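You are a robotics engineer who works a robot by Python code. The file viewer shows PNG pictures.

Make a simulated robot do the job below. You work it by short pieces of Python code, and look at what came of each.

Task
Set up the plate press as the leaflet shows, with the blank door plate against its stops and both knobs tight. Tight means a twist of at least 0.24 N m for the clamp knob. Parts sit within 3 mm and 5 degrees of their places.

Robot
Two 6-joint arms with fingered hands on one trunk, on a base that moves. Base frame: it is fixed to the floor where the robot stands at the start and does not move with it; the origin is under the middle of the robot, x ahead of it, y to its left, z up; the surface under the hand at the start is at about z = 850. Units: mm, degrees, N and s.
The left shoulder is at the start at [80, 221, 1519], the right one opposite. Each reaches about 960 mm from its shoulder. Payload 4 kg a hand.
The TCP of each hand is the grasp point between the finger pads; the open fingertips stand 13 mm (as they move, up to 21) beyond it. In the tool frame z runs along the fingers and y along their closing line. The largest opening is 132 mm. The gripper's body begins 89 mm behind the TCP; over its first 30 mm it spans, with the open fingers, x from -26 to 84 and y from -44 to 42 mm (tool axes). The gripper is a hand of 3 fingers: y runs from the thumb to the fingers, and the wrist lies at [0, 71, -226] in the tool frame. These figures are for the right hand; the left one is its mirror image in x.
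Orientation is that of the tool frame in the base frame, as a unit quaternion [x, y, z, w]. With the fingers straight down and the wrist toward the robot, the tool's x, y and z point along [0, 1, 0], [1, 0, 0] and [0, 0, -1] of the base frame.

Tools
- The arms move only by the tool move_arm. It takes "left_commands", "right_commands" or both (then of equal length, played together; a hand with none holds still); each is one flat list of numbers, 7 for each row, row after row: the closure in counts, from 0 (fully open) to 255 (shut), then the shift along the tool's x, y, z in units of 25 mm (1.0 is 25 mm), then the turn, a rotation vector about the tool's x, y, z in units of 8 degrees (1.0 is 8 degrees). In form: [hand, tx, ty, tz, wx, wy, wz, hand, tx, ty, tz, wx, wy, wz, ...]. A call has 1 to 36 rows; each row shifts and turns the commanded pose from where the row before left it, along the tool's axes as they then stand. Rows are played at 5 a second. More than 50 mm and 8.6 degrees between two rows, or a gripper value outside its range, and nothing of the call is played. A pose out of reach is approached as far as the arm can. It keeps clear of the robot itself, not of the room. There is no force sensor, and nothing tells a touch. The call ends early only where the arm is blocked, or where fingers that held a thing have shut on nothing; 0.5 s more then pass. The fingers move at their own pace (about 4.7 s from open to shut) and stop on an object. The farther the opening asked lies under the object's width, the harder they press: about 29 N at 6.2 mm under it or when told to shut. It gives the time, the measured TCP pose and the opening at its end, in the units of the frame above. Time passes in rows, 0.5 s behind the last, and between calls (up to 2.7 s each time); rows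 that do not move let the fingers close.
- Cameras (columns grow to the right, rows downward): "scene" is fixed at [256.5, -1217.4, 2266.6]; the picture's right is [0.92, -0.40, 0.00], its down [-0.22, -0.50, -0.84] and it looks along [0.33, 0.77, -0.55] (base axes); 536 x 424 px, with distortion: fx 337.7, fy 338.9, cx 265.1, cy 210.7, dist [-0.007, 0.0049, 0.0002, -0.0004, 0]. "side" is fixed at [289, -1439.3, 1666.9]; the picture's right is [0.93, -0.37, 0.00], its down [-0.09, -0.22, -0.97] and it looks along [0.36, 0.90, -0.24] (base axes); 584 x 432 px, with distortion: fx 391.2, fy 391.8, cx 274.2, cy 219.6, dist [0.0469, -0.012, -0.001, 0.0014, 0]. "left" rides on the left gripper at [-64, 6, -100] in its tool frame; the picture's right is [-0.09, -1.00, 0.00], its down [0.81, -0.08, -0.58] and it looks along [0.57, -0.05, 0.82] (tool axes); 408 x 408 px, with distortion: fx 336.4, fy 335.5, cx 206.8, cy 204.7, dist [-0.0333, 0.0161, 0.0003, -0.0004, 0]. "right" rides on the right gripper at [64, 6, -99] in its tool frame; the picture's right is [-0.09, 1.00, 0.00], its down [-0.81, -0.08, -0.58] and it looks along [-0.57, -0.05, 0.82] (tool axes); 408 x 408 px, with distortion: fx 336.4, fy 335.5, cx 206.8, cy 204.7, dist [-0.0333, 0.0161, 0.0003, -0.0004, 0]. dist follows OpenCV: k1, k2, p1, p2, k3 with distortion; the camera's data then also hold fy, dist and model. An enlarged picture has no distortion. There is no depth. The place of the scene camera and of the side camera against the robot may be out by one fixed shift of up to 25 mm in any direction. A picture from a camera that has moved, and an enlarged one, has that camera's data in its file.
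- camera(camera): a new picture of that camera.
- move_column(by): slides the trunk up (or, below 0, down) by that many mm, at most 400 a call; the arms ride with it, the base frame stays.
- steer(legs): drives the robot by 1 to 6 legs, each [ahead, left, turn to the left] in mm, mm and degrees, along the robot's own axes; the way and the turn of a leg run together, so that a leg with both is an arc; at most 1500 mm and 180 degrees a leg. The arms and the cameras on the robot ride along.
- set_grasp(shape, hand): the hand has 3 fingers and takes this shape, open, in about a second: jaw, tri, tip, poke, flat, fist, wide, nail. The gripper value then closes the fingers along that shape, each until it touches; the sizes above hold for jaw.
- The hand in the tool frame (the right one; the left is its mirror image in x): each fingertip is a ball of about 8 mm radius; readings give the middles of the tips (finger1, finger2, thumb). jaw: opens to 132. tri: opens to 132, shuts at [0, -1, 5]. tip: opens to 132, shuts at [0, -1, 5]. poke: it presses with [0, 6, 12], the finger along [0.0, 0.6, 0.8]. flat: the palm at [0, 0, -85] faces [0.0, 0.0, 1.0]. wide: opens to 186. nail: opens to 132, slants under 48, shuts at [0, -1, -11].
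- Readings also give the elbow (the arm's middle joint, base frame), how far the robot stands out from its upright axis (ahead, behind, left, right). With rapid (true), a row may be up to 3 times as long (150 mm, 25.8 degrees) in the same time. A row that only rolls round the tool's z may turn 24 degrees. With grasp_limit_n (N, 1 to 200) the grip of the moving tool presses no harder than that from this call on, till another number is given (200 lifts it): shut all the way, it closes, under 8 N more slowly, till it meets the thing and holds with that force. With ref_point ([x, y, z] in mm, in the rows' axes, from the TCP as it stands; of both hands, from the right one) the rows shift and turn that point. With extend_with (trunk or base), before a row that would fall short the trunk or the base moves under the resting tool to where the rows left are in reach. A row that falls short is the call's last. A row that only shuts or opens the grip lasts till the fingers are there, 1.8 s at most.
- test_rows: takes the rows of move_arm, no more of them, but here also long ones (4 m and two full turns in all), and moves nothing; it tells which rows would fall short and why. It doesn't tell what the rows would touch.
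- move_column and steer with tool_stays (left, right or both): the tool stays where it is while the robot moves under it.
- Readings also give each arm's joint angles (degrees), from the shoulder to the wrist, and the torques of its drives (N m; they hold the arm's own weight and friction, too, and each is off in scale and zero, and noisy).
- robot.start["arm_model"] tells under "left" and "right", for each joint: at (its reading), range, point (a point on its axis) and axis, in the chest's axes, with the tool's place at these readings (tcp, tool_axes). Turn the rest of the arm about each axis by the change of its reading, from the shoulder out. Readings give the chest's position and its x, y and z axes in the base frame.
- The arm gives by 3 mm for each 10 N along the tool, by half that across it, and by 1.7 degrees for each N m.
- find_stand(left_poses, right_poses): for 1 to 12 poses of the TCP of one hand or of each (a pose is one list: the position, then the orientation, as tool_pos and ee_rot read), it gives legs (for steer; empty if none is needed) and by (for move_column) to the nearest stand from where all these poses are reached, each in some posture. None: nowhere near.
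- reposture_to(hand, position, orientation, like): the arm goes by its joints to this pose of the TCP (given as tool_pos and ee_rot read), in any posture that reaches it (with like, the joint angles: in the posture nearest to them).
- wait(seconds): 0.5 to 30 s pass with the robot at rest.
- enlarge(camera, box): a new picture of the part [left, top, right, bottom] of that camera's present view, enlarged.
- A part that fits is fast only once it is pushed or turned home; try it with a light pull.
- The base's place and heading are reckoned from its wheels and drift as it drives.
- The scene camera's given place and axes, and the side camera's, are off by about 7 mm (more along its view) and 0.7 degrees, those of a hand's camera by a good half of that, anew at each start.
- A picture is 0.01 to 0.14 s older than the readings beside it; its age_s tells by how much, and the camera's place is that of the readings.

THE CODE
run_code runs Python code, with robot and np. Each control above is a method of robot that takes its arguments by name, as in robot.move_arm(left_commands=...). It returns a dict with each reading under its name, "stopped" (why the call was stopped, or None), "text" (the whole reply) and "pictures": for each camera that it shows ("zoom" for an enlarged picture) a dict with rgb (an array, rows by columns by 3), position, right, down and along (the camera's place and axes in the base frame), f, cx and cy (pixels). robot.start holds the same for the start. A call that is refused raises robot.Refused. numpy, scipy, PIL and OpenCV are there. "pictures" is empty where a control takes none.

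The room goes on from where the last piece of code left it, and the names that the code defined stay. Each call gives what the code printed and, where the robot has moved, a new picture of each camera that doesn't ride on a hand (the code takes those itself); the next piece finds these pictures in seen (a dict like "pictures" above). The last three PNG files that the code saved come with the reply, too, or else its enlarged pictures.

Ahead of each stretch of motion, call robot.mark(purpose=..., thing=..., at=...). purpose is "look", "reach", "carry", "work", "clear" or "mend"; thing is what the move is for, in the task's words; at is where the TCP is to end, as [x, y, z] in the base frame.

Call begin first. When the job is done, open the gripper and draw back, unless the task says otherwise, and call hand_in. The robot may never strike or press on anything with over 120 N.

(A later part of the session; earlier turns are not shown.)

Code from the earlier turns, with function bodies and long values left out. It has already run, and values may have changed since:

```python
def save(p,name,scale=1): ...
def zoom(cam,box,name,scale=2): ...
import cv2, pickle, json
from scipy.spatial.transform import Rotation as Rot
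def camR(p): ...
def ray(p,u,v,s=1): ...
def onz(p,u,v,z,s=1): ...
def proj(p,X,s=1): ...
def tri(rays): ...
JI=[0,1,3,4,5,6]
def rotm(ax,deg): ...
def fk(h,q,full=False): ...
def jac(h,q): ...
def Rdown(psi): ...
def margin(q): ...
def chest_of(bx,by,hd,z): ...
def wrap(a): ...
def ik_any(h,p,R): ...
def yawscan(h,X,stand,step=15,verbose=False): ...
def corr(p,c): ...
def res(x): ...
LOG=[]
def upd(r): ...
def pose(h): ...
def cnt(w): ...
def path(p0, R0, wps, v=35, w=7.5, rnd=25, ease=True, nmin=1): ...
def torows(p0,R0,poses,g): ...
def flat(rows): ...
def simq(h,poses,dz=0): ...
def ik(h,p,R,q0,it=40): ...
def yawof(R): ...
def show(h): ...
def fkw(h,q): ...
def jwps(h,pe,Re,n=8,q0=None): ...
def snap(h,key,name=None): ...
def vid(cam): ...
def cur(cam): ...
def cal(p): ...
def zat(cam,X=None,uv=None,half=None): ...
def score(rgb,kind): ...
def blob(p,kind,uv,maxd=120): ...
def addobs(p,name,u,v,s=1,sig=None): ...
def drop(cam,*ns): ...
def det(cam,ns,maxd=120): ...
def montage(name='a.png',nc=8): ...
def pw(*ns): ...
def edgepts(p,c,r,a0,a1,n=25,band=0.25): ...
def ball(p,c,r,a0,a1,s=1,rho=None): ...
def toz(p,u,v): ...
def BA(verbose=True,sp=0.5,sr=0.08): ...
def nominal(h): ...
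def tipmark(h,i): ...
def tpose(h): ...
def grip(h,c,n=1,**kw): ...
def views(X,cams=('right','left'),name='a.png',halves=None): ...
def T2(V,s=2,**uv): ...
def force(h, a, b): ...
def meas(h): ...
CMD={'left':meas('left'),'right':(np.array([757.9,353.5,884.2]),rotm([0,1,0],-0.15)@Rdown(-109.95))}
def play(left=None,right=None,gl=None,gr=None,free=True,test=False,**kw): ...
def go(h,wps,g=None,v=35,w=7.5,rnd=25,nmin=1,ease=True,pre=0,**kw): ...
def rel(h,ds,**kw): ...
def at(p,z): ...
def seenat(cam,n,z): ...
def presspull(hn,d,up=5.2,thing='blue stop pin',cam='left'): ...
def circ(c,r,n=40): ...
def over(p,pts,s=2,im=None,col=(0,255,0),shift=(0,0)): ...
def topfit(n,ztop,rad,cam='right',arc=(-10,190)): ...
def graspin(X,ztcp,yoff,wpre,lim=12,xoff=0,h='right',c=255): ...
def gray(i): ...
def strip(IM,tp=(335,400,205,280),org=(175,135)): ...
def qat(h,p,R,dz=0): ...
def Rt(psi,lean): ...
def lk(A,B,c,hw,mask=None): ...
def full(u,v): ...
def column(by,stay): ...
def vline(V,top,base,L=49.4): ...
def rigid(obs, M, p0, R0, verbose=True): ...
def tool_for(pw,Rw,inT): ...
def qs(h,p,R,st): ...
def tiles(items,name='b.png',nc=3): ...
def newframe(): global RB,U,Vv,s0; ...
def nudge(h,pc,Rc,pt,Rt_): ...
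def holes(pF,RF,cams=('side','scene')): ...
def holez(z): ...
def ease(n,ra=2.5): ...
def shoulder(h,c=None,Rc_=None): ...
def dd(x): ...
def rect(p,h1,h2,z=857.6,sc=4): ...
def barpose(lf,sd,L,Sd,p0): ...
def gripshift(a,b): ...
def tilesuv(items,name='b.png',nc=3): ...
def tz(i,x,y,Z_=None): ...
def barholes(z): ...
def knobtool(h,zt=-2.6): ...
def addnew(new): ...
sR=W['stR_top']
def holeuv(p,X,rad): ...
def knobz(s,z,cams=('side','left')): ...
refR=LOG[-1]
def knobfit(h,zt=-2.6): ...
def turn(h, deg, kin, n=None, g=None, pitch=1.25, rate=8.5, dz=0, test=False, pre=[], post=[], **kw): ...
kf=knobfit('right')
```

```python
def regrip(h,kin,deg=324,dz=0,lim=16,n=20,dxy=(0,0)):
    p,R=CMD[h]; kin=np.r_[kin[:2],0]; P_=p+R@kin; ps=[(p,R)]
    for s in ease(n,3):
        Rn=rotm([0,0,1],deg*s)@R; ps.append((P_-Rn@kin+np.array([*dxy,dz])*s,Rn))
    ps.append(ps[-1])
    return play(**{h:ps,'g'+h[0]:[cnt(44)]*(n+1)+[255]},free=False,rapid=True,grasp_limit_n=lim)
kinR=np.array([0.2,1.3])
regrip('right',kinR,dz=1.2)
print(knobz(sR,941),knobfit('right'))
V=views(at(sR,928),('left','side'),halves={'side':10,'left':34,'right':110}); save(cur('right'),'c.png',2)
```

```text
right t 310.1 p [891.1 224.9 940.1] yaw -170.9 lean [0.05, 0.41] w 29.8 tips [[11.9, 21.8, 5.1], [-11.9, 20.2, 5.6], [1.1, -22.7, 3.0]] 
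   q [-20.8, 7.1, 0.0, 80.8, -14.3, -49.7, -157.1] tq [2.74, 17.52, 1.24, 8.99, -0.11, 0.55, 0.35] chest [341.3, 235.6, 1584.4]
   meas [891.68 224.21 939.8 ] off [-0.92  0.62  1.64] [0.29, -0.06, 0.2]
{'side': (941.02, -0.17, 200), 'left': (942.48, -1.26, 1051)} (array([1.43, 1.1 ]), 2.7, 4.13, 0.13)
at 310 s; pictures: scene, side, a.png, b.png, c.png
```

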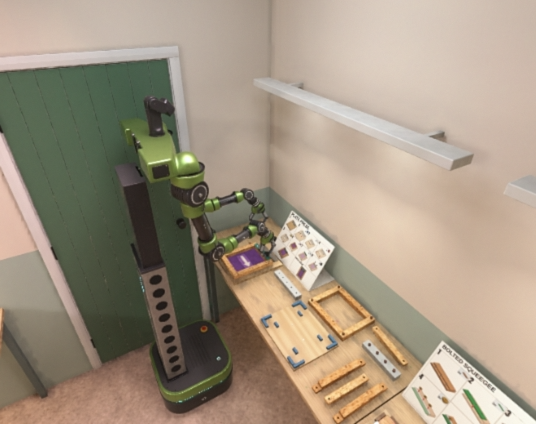

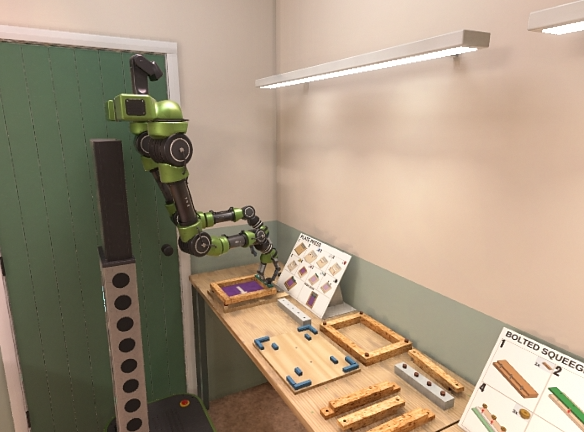

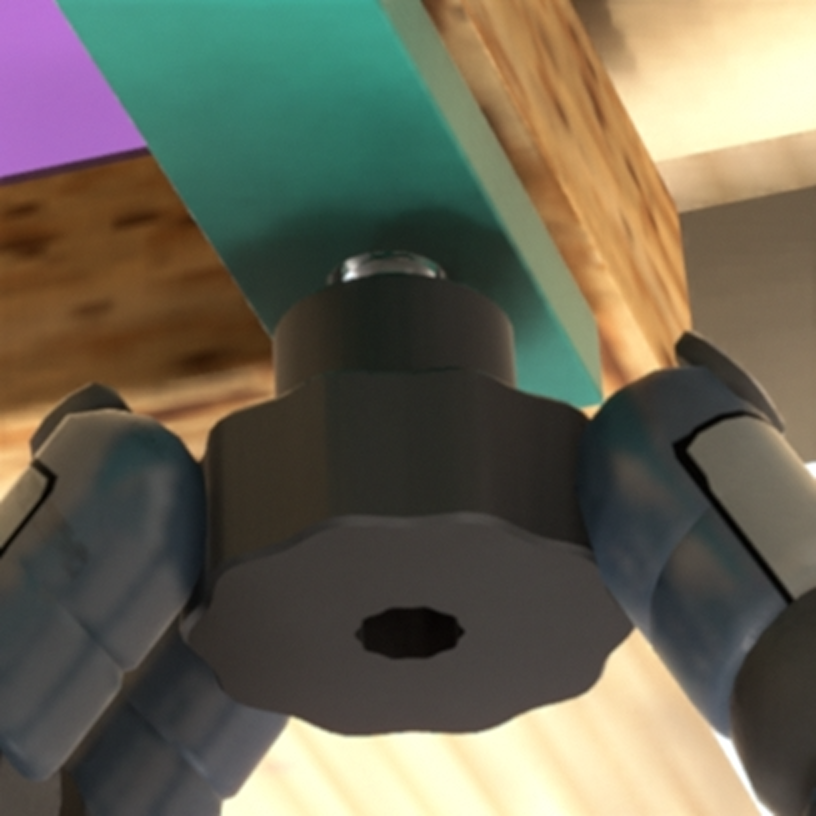

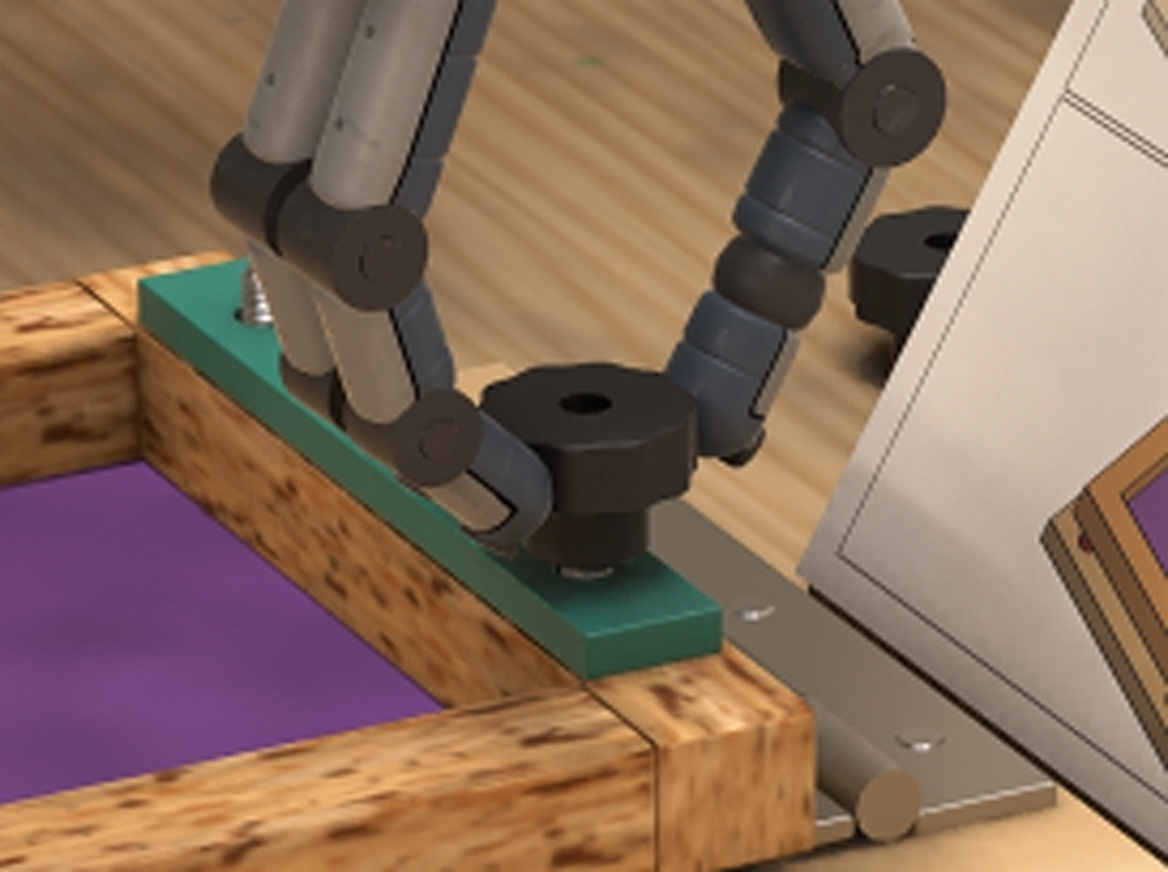

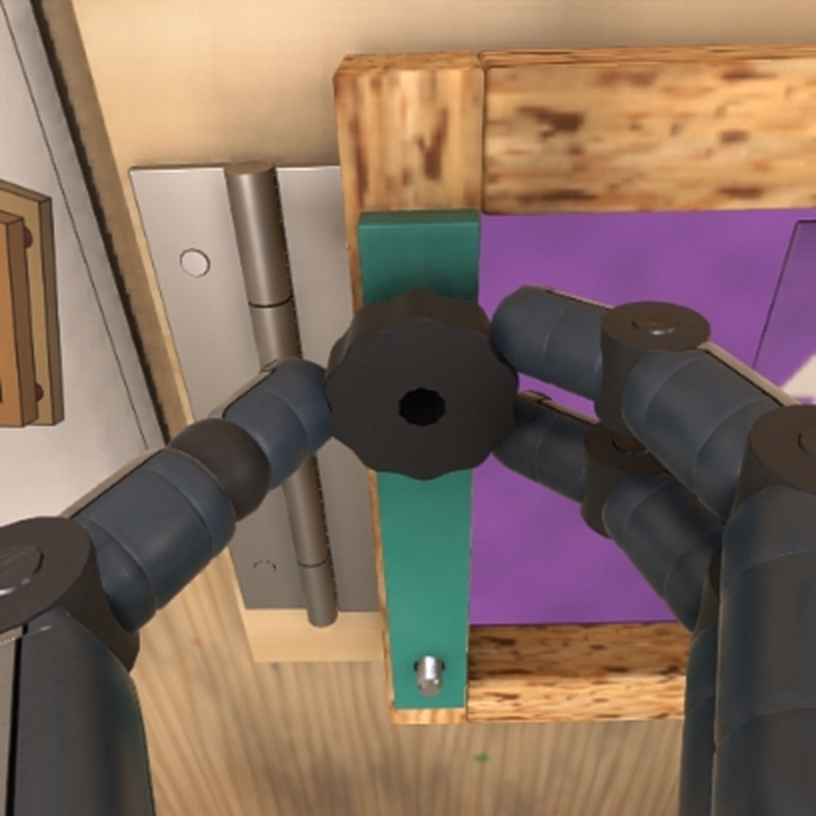

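```python
zk=941.02
for i in range(3):
    a0=knobfit('right')[1]
    turn('right',324,kinR,n=34,rapid=True,dz=-0.3 if i==0 else 0); zk-=1.125
    kf=knobfit('right'); print('   after stroke',kf)
    if abs(kf[1]-a0)>3: print('slip'); break
    regrip('right',kinR,dz=-0.9 if i==0 else 0)
    kz=knobz(sR,zk,('side',)); print('   regripped',kz,knobfit('right'))
    if abs(kz['side'][0]-zk)>0.3: print('height off'); break
V=views(at(sR,926),('left','side'),halves={'side':10,'left':34,'right':110}); save(cur('right'),'c.png',2)
```

```text
right t 317.5 p [892.3 224.6 939.2] yaw -134.9 lean [-0.15, -0.06] w 30.3 tips [[11.5, 22.7, 4.8], [-11.9, 20.2, 5.6], [0.6, -22.1, 2.7]] 
   q [-15.2, 7.7, 0.0, 79.9, 19.8, -51.9, 148.3] tq [4.66, 23.01, 0.39, 11.21, 0.11, 1.61, 0.11] chest [341.2, 235.5, 1584.3]
   meas [891.69 225.07 939.5 ] off [-0.44  0.82  2.76] [-0.07, 0.12, 0.19]
   after stroke (array([1.43, 1.48]), 3.0, 4.13, 0.13)
right t 323.8 p [892.8 225.  936.1] yaw -170.9 lean [0.09, -0.07] w 28.8 tips [[11.5, 22.7, 4.8], [-11.8, 21.9, 5.1], [-0.7, -22.1, 4.0]] 
   q [-20.9, 7.4, 0.0, 80.2, -14.7, -49.7, -156.9] tq [3.4, 16.56, 0.82, 8.58, 0.05, -0.05, 0.05] chest [341.8, 235.8, 1584.4]
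   meas [893.43 223.75 937.11] off [0.82 0.16 1.27] [-0.18, -0.05, 0.13]
   regripped {'side': (939.91, -0.13, 195)} (array([0.96, 2.21]), 3.5, 4.16, 0.14)
right t 331.2 p [892.2 224.9 937.7] yaw -134.5 lean [0.17, -0.19] w 28.8 tips [[11.5, 22.7, 4.8], [-11.8, 21.9, 5.1], [-0.7, -22.1, 4.0]] 
   q [-15.2, 7.7, 0.0, 79.7, 20.0, -51.4, 147.8] tq [4.04, 21.31, 0.81, 11.79, -0.13, 1.43, -0.14] chest [341.3, 235.9, 1584.3]
   meas [892.02 224.81 937.02] off [-0.1   0.56  2.3 ] [-0.17, -0.28, 0.48]
   after stroke (array([0.93, 1.93]), 3.5, 4.16, 0.13)
right t 337.7 p [892.4 223.9 936.2] yaw -170.3 lean [0.15, 0.18] w 29.9 tips [[11.5, 22.7, 4.8], [-11.8, 21.9, 5.1], [-0.5, -22.2, 2.8]] 
   q [-20.8, 7.2, 0.0, 80.4, -14.2, -49.2, -157.7] tq [3.08, 17.87, 0.41, 9.24, -0.03, 0.33, 0.15] chest [341.7, 235.8, 1584.3]
   meas [893.89 223.9  937.09] off [1.29 0.31 2.37] [0.05, -0.22, 0.71]
   regripped {'side': (938.75, -0.16, 200)} (array([0.89, 1.7 ]), 4.1, 4.13, 0.13)
right t 345.1 p [890.4 224.3 936.9] yaw -134.7 lean [0.09, 0.21] w 30.2 tips [[12.2, 22.1, 4.8], [-12.0, 21.8, 3.7], [-0.5, -22.2, 2.8]] 
   q [-15.0, 7.6, 0.0, 79.7, 20.2, -51.4, 147.6] tq [3.57, 22.93, 0.54, 11.74, -0.11, 1.87, -0.05] chest [341.2, 235.6, 1584.4]
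   meas [892.19 224.48 936.54] off [0.06 0.23 2.95] [0.12, -0.13, 0.41]
   after stroke (array([1.03, 1.32]), 4.2, 4.12, 0.13)
right t 351.5 p [891.8 222.9 937.4] yaw -170.3 lean [0.16, 0.01] w 30.5 tips [[12.2, 22.1, 4.8], [-12.3, 21.0, 5.1], [-0.5, -22.2, 2.8]] 
   q [-20.7, 7.2, 0.0, 80.4, -14.1, -49.3, -157.9] tq [2.78, 19.92, 0.52, 9.69, -0.09, 0.91, 0.03] chest [341.4, 235.7, 1584.3]
   meas [891.71 222.11 937.9 ] off [-0.89 -1.48  4.31] [-0.03, -0.15, 0.74]
   regripped {'side': (937.67, -0.08, 202)} (array([1.09, 1.27]), 5.0, 4.09, 0.14)
at 352 s; pictures: scene, side, a.png, b.png, c.png
```

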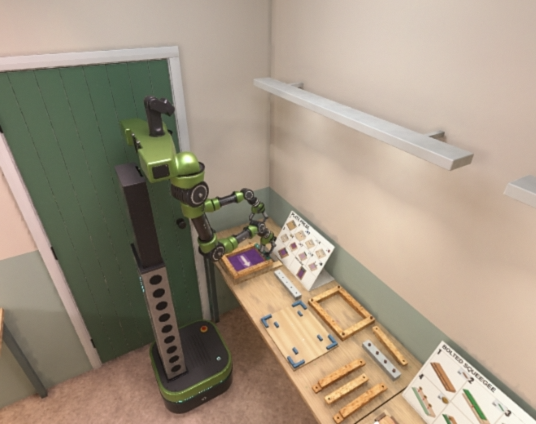

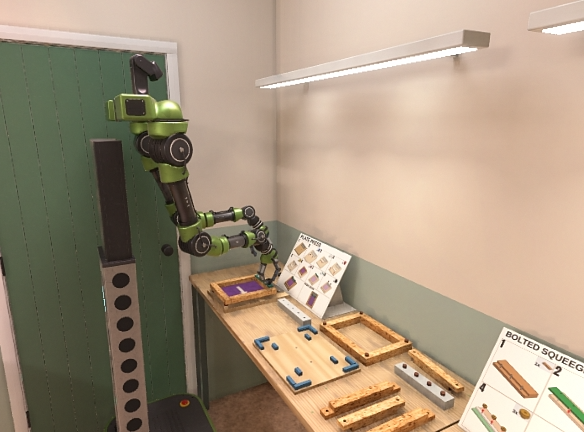

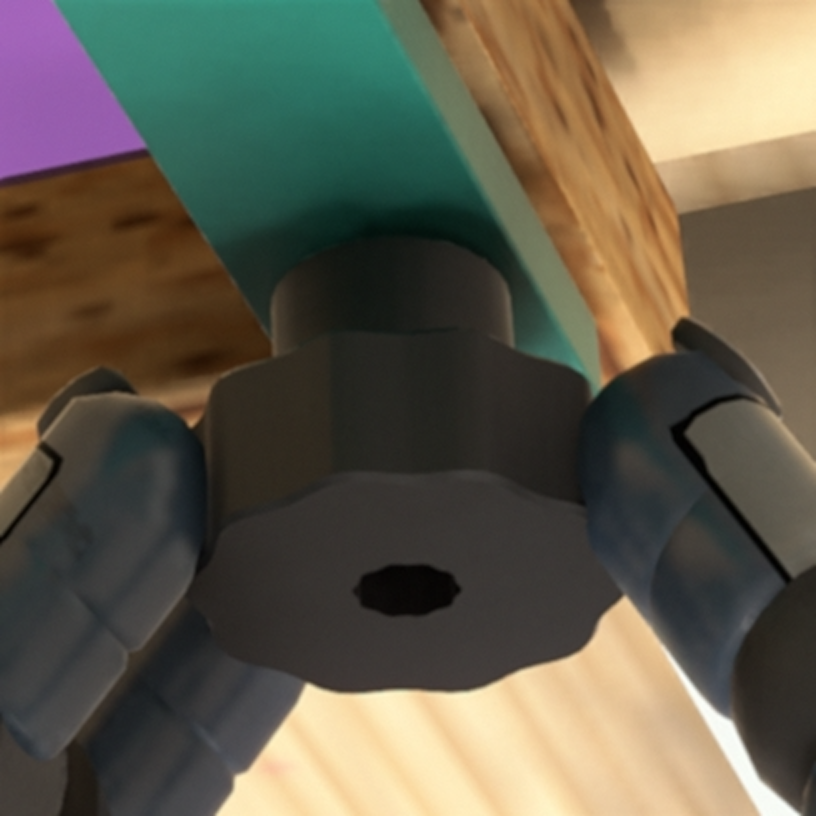

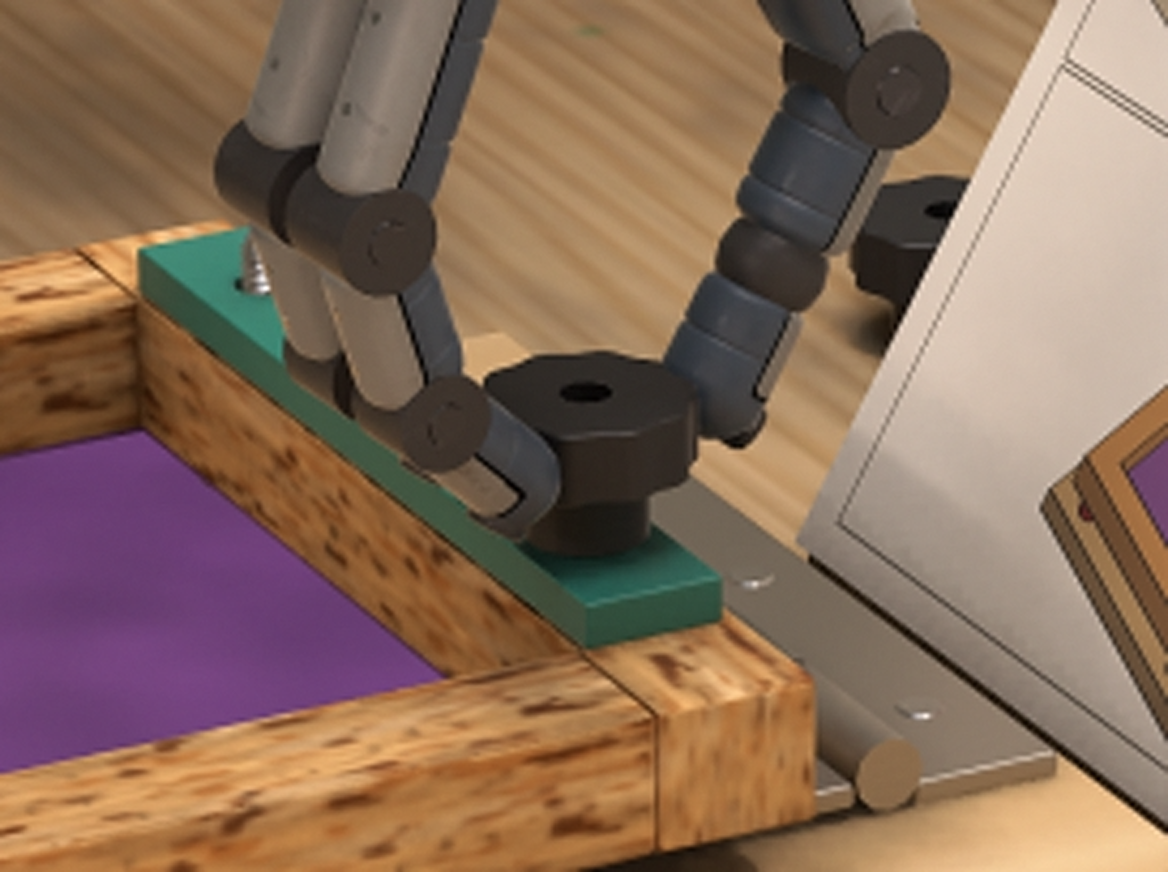

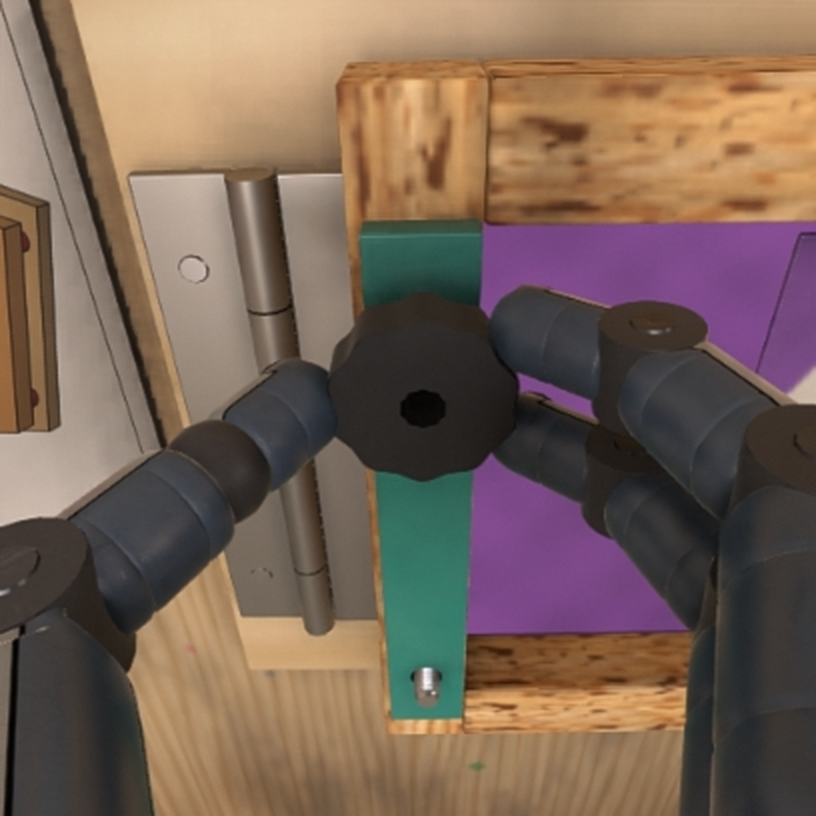

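```python
def rebase(h,k=0.7):
    p,R=CMD[h]; m,Rm=meas(h); CMD[h]=(p+np.array([0.3,0.3,k])*(m-p),R@Rot.from_rotvec(k*Rot.from_matrix(R.T@Rm).as_rotvec()).as_matrix())
rebase('right',0.85)
a0=knobfit('right')[1]
turn('right',324,kinR,n=34,rapid=True); zk-=1.125
kf=knobfit('right'); print('   after stroke',a0,kf)
if abs(kf[1]-a0)<1.5:
    rebase('right'); regrip('right',kinR,deg=321,dz=(zk-2.8)-CMD['right'][0][2])
    print('   regripped',knobz(sR,zk,('side',)),knobfit('right'))
V=views(at(sR,926),('left','side'),halves={'side':10,'left':34,'right':110}); save(cur('right'),'c.png',2)
```

```text
right t 358.8 p [899.5 217.6 939.5] yaw -134.3 lean [0.68, 0.46] w 25.1 tips [[11.9, 7.7, 2.4], [-12.0, 25.1, 5.4], [-0.3, -18.8, 2.5]] 
   q [-14.2, 7.9, 0.0, 79.9, 21.1, -51.6, 146.0] tq [-7.92, 9.44, 0.49, 7.07, 5.05, -3.4, 3.62] chest [344.9, 232.0, 1584.9]
   meas [900.31 217.15 939.24] off [ 8.45 -6.65  3.11] [0.31, -0.63, 0.16]
   after stroke 5.1 (array([-7.15,  2.52]), 15.7, 4.01, 0.14)
at 359 s; pictures: scene, side, a.png, b.png, c.png
```

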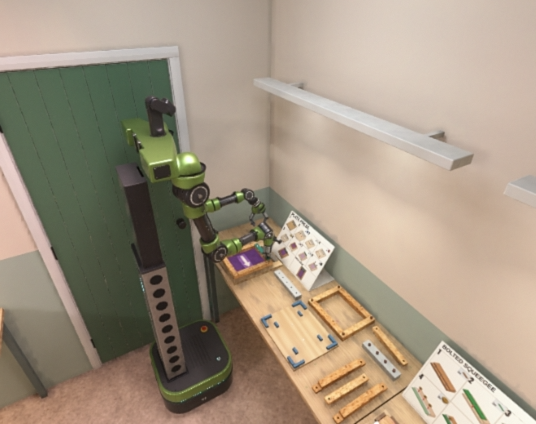

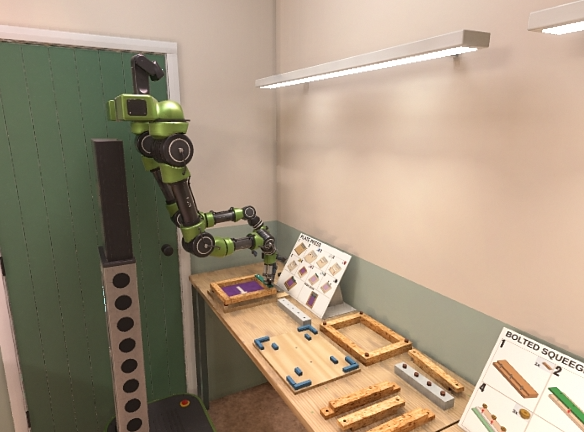

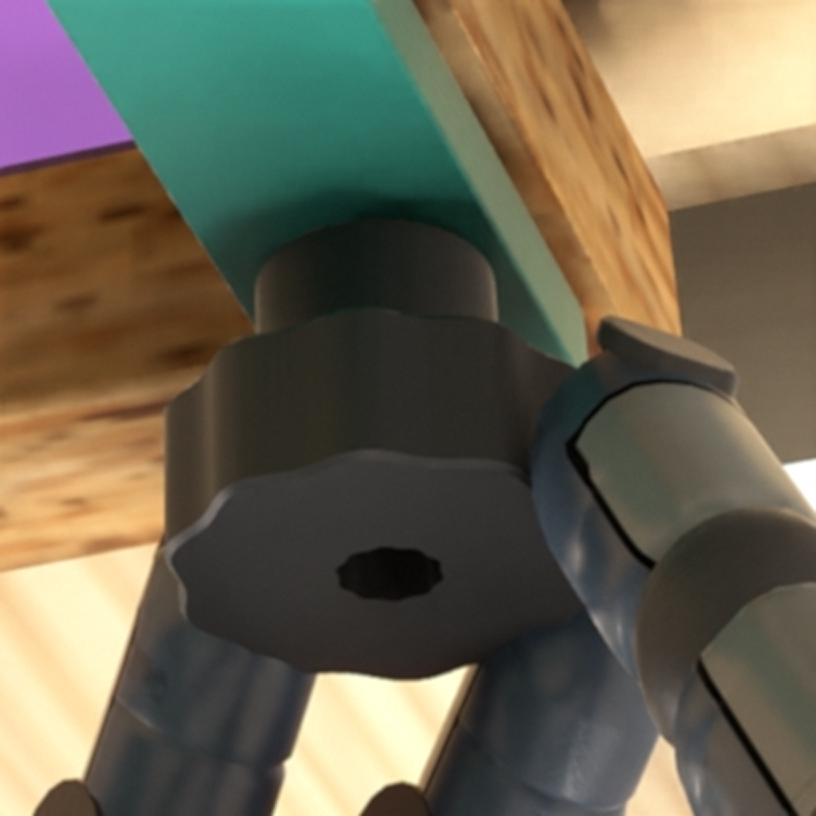

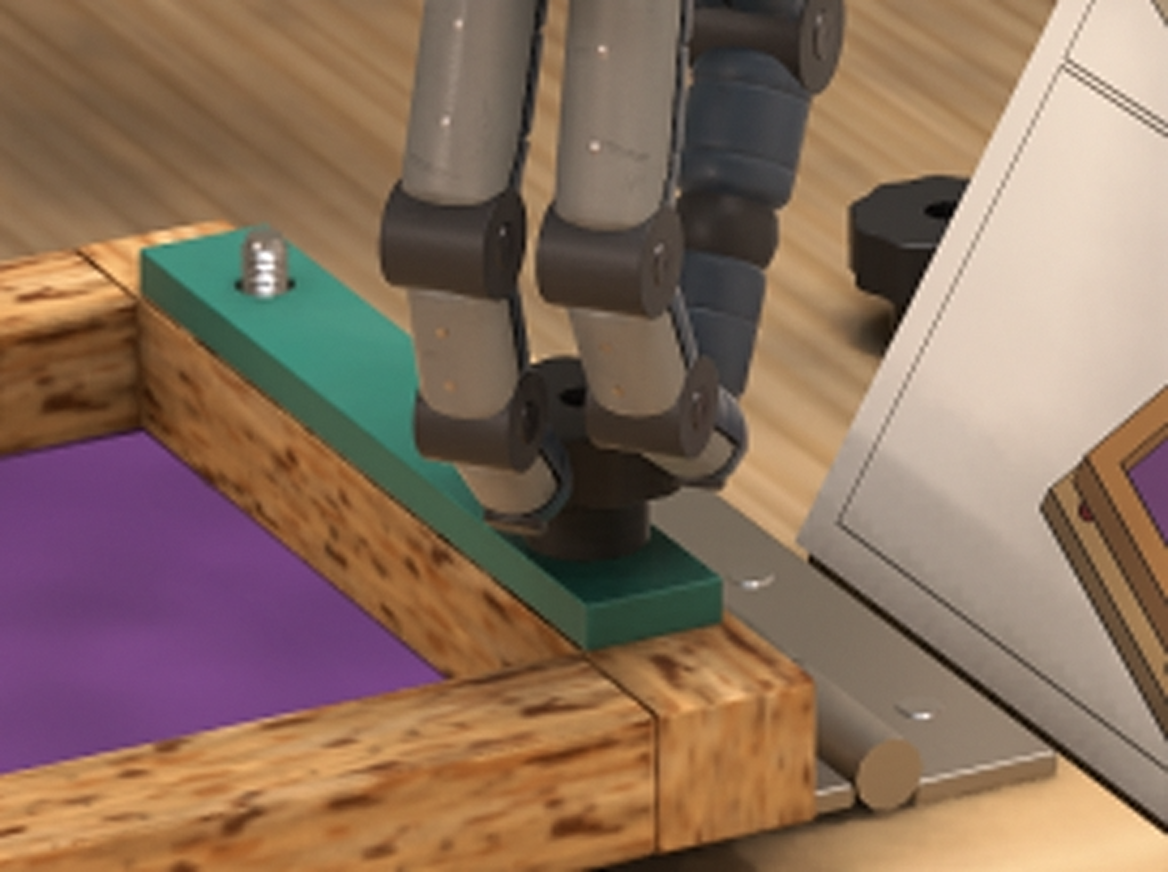

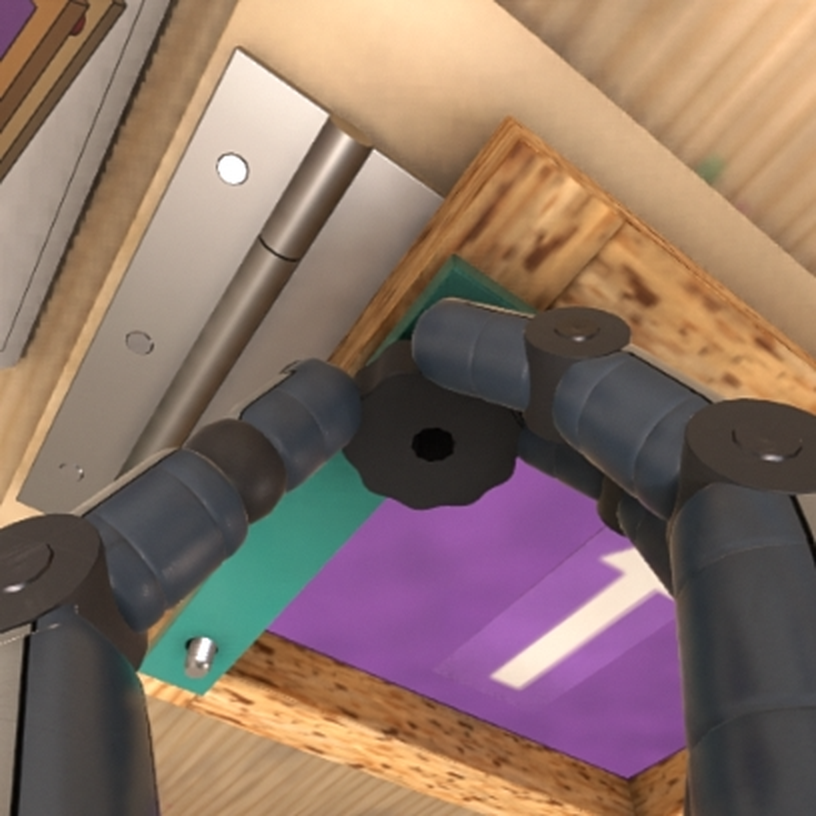

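```python
print(force('right',LOG[-3],LOG[-1]),LOG[-1]['text'][-300:])
play(right=[CMD['right']],gr=cnt(50),free=False)
print(knobz(sR,936.7),knobfit('right'))
V=views(at(sR,922),('left','scene'),halves={'scene':10,'left':34,'right':110}); save(cur('right'),'c.png',2)
```

```text
[ 30.52 -14.77  -4.98]  a turn about the tool's z of: [10.0, -330.0]
trunk travel left (down, up): [-837.0, 3.0]
robot x, y, heading: [335.0, 241.1, 5.4]
stands out: [691.0, 290.0, 291.0, 311.0]
chest position: [344.9, 232.0, 1584.9]
chest axes: [[0.9954, 0.0958, -0.0048], [-0.0958, 0.9954, 0.0022], [0.005, -0.0017, 1.0]]
right t 360.6 p [892.1 224.8 939.9] yaw -134.5 lean [0.28, 0.38] w 50.4 tips [[12.1, 32.9, 4.8], [-11.3, 32.8, 4.7], [0.0, -33.9, 4.3]] 
   q [-14.8, 7.6, 0.0, 80.0, 20.6, -51.7, 147.3] tq [2.66, 17.38, 1.42, 9.44, 0.26, 0.42, 0.25] chest [341.9, 236.1, 1583.8]
   meas [893.53 223.92 939.56] off [1.67 0.12 3.44] [0.24, -0.21, -0.03]
{'side': (936.46, -4.96, 924), 'left': (936.49, -1.05, 1062)} (array([1.63, 1.46]), 14.9, 4.03, 0.13)
at 361 s; pictures: scene, side, a.png, b.png, c.png
```

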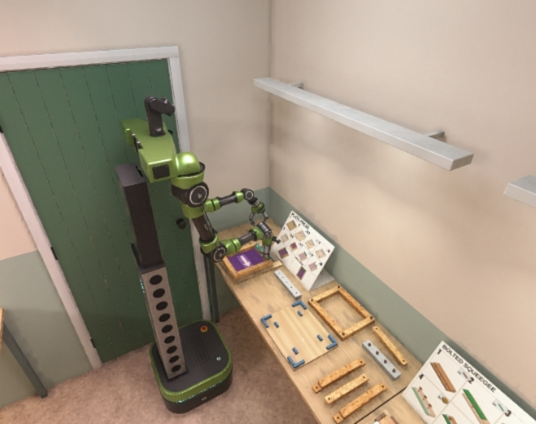

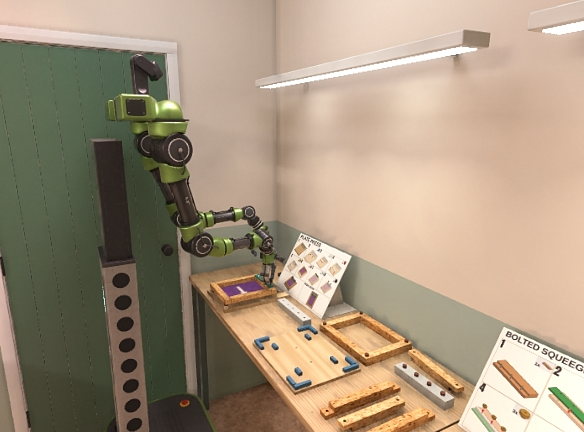

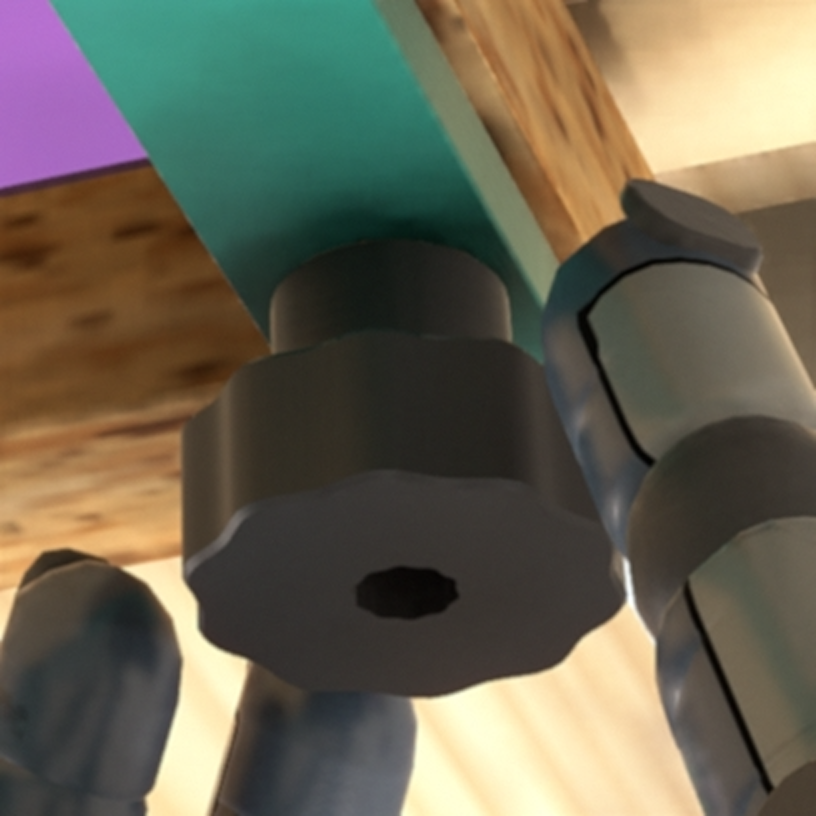

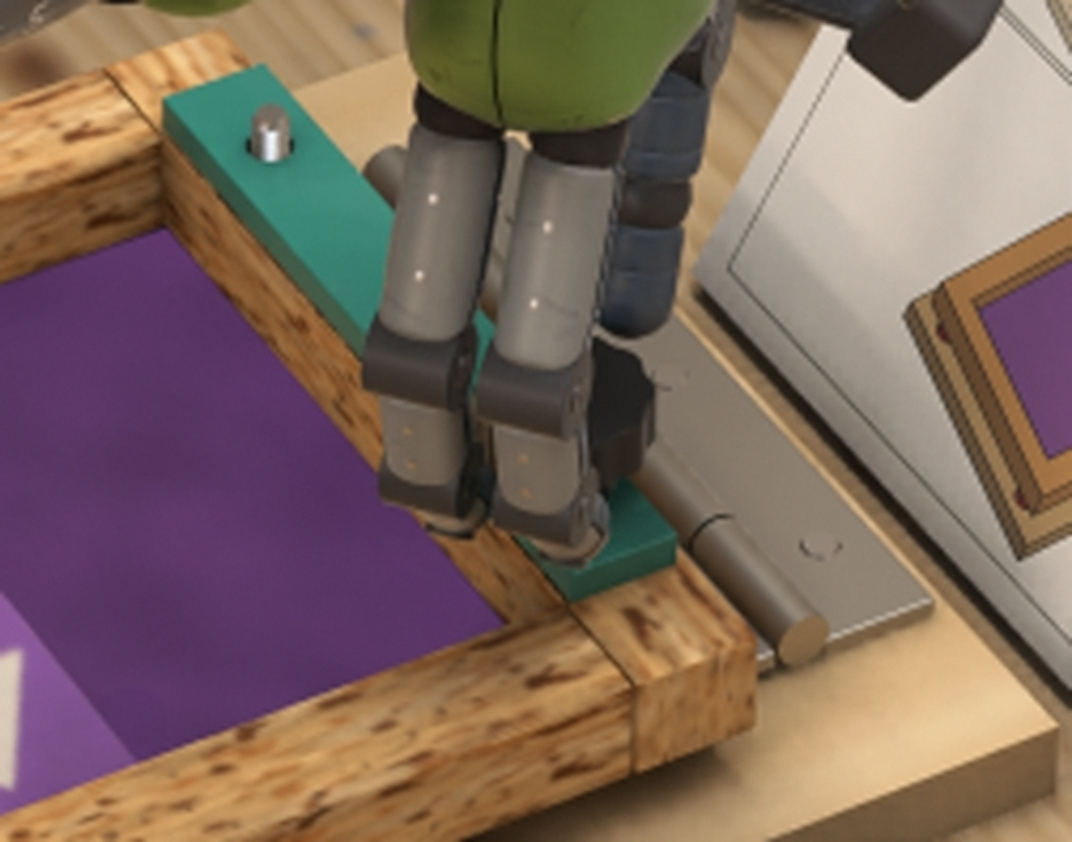

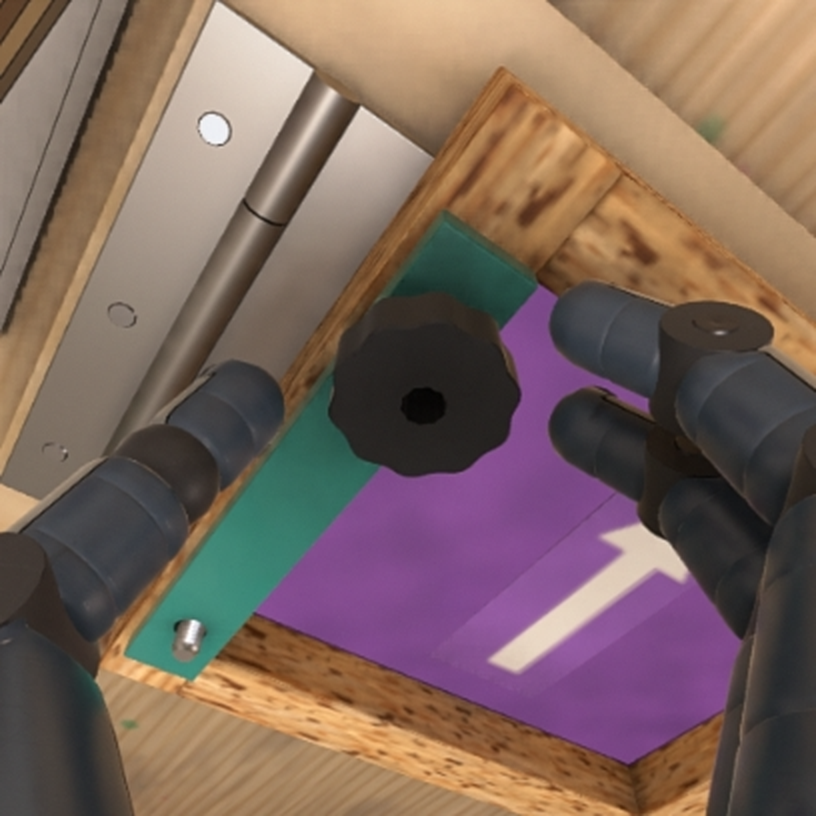

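```python
CMD['right']=meas('right'); p,R=CMD['right']; ps_=yawof(R); tp,Rm=tpose('right')
kc=knobfit('right',zt=tp[2]-936.6); print(kc); P_=p+R@np.r_[kc[0],0]; print(P_,sR)
Rn=Rdown(ps_+57); pn=at((P_+sR)/2-Rn@np.r_[kinR,0],933.8)
ps=path(p,R,[(pn,Rn)],w=8); n=len(ps)
play(right=ps+[ps[-1]],gr=[cnt(44)]*n+[255],free=False,grasp_limit_n=200)
T0=dict(log=LOG[-1],yaw=yawof(meas('right')[1]),kf=knobfit('right')); print(T0['yaw'],T0['kf'])
V=views(at(sR,922),('left','side'),halves={'side':10,'left':34,'right':110}); save(cur('right'),'c.png',2)
```

```text
(array([-2.12,  1.25]), 15.0, 4.25, 0.14)
[891.14 224.51 939.55] [891.91 222.79 921.84]
right t 364.2 p [890.1 224.6 931.9] yaw -77.4 lean [0.06, -0.57] w 28.4 tips [[10.8, 21.9, 4.9], [-12.3, 22.2, 4.9], [0.3, -20.9, 3.2]] 
   q [-10.6, 17.3, 0.0, 66.0, 39.8, -82.6, 88.4] tq [2.61, 21.87, -0.26, 8.87, 0.71, -0.26, 0.25] chest [342.4, 236.6, 1583.7]
   meas [890.16 224.62 931.79] off [-0.89 -0.26 -2.01] [-0.55, -0.05, 0.12]
-77.36518830949977 (array([-2.38,  1.65]), -0.3, 4.31, 0.14)
at 364 s; pictures: scene, side, a.png, b.png, c.png
```

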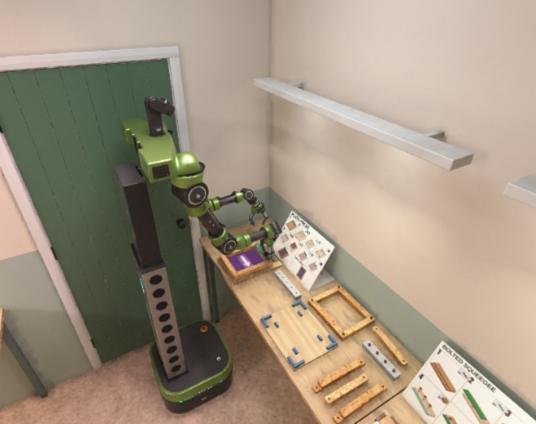

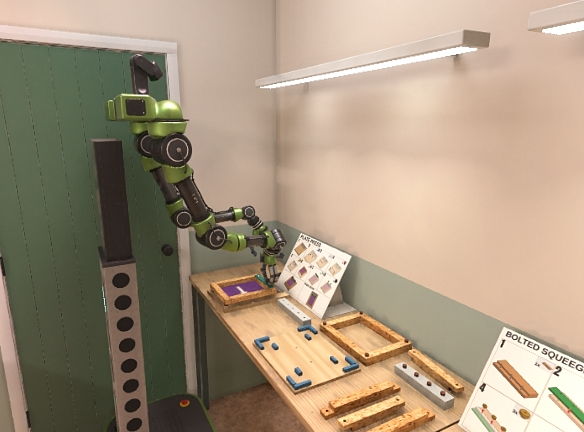

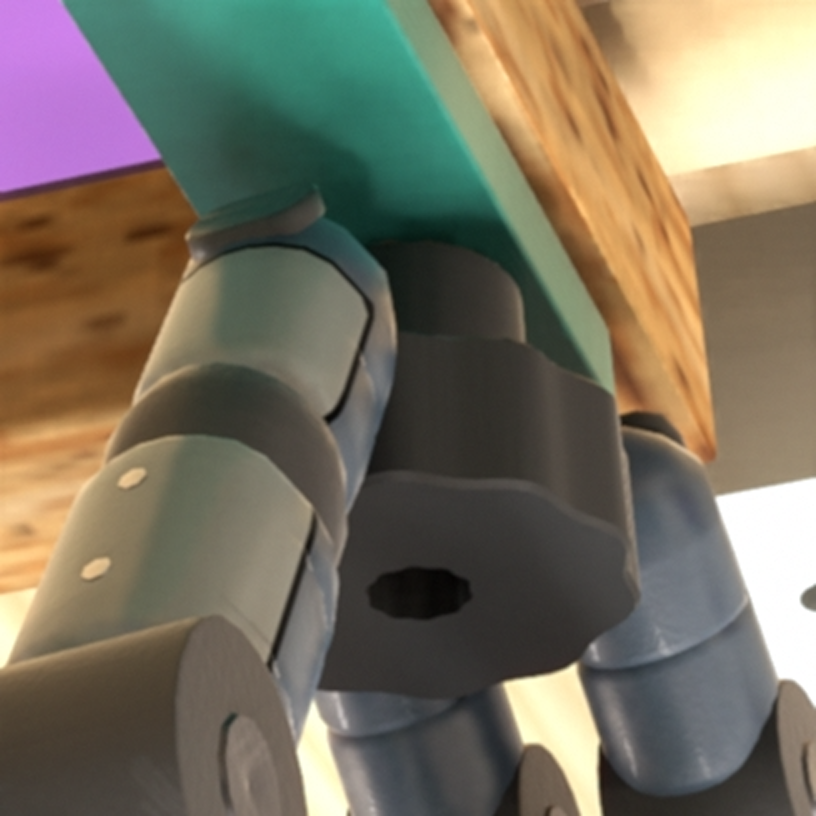

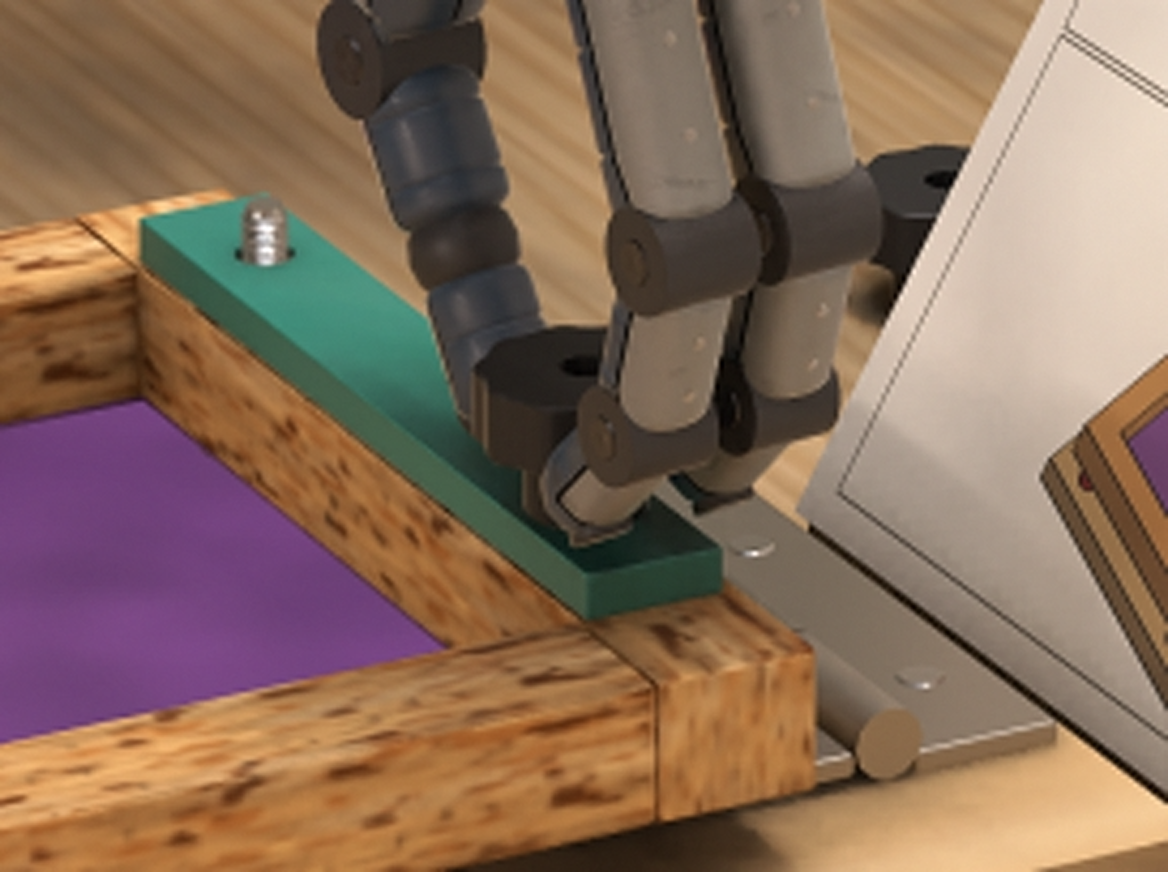

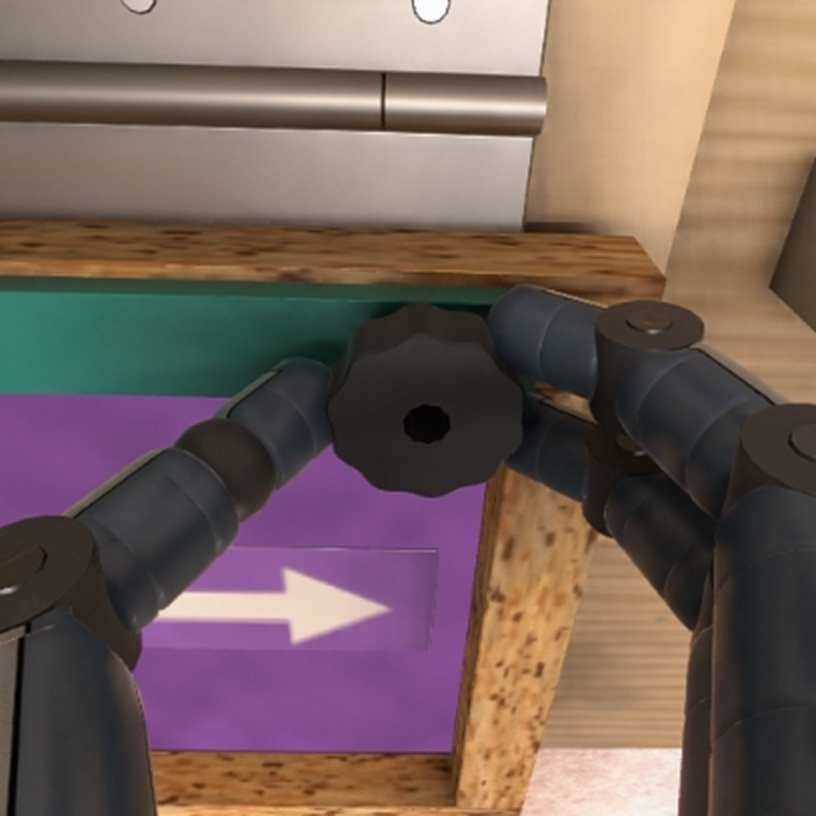

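```python
def wrench(h,a,b):
    q=np.array(b[h+'_joint angles'])[JI]; J,p,R=jac(h,q); Rc=np.array(b['chest axes']).T
    dt=(np.array(b[h+'_joint torques'])-np.array(a[h+'_joint torques']))[JI]; A=-np.c_[J[:3].T/1000,J[3:].T@Rc.T@[0,0,1]]; sg=np.array([.6,1.2,.8,.1,.12,.08])
    x=np.linalg.lstsq(A/sg[:,None],dt/sg,rcond=None)[0]; C=np.linalg.inv((A/sg[:,None]).T@(A/sg[:,None]))
    return Rc@x[:3],round(float(x[3]),2),round(float(np.sqrt(C[3,3])),2)
def kstate(h,T0,zt):
    kf=knobfit(h,zt); y=yawof(meas(h)[1]); dh=(T0['yaw']-y+180)%360-180; dphi=(kf[1]-T0['kf'][1]+27)%36-27
    print('   hand turned %.2f  knob-hand %.1f  knob turned %.1f'%(dh,dphi,dh+dphi),'centre',kf[0],wrench(h,T0['log'],LOG[-1])); return dh,dphi
T0['kf']=knobfit('right',-4.8); print(T0['kf']); kk=T0['kf'][0]
for i in range(2):
    turn('right',6,kk,n=3); dh,dphi=kstate('right',T0,-4.8)
    if dphi<-9: break
V=views(at(sR,922),('left','side'),halves={'side':10,'left':34,'right':110}); save(cur('right'),'c.png',2)
```

```text
(array([-0.75,  1.73]), -0.3, 4.21, 0.14)
right t 365.2 p [890.2 224.7 932.7] yaw -83.0 lean [-0.21, -0.36] w 27.9 tips [[12.2, 21.0, 5.3], [-12.3, 22.2, 4.9], [0.3, -20.9, 3.2]] 
   q [-10.6, 16.2, 0.0, 67.6, 39.9, -79.4, 93.1] tq [2.64, 20.75, 0.39, 9.72, 1.3, -0.78, 0.76] chest [342.4, 237.5, 1584.3]
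   meas [890.4  224.84 931.92] off [-0.85  0.01 -1.86] [-0.31, 0.14, 0.43]
   hand turned 5.69  knob-hand -5.6  knob turned 0.1 centre [-1.41  1.38] (array([ 3.4 , -0.2 , -4.34]), 0.29, 0.09)
right t 366.2 p [891.9 224.9 931.1] yaw -88.7 lean [0.12, -0.46] w 28.0 tips [[11.7, 20.0, 5.6], [-12.3, 22.2, 4.9], [0.3, -20.9, 3.2]] 
   q [-10.8, 14.9, 0.0, 69.4, 39.4, -75.8, 97.9] tq [1.63, 18.01, 0.69, 7.35, 1.68, -1.17, 1.12] chest [342.6, 237.2, 1584.4]
   meas [892.18 224.26 931.79] off [ 0.75 -0.5  -1.97] [-0.38, -0.16, 0.72]
   hand turned 11.39  knob-hand -11.1  knob turned 0.3 centre [-2.14  1.26] (array([ 5.96, -2.35, -0.42]), 0.46, 0.09)
at 366 s; pictures: scene, side, a.png, b.png, c.png
```

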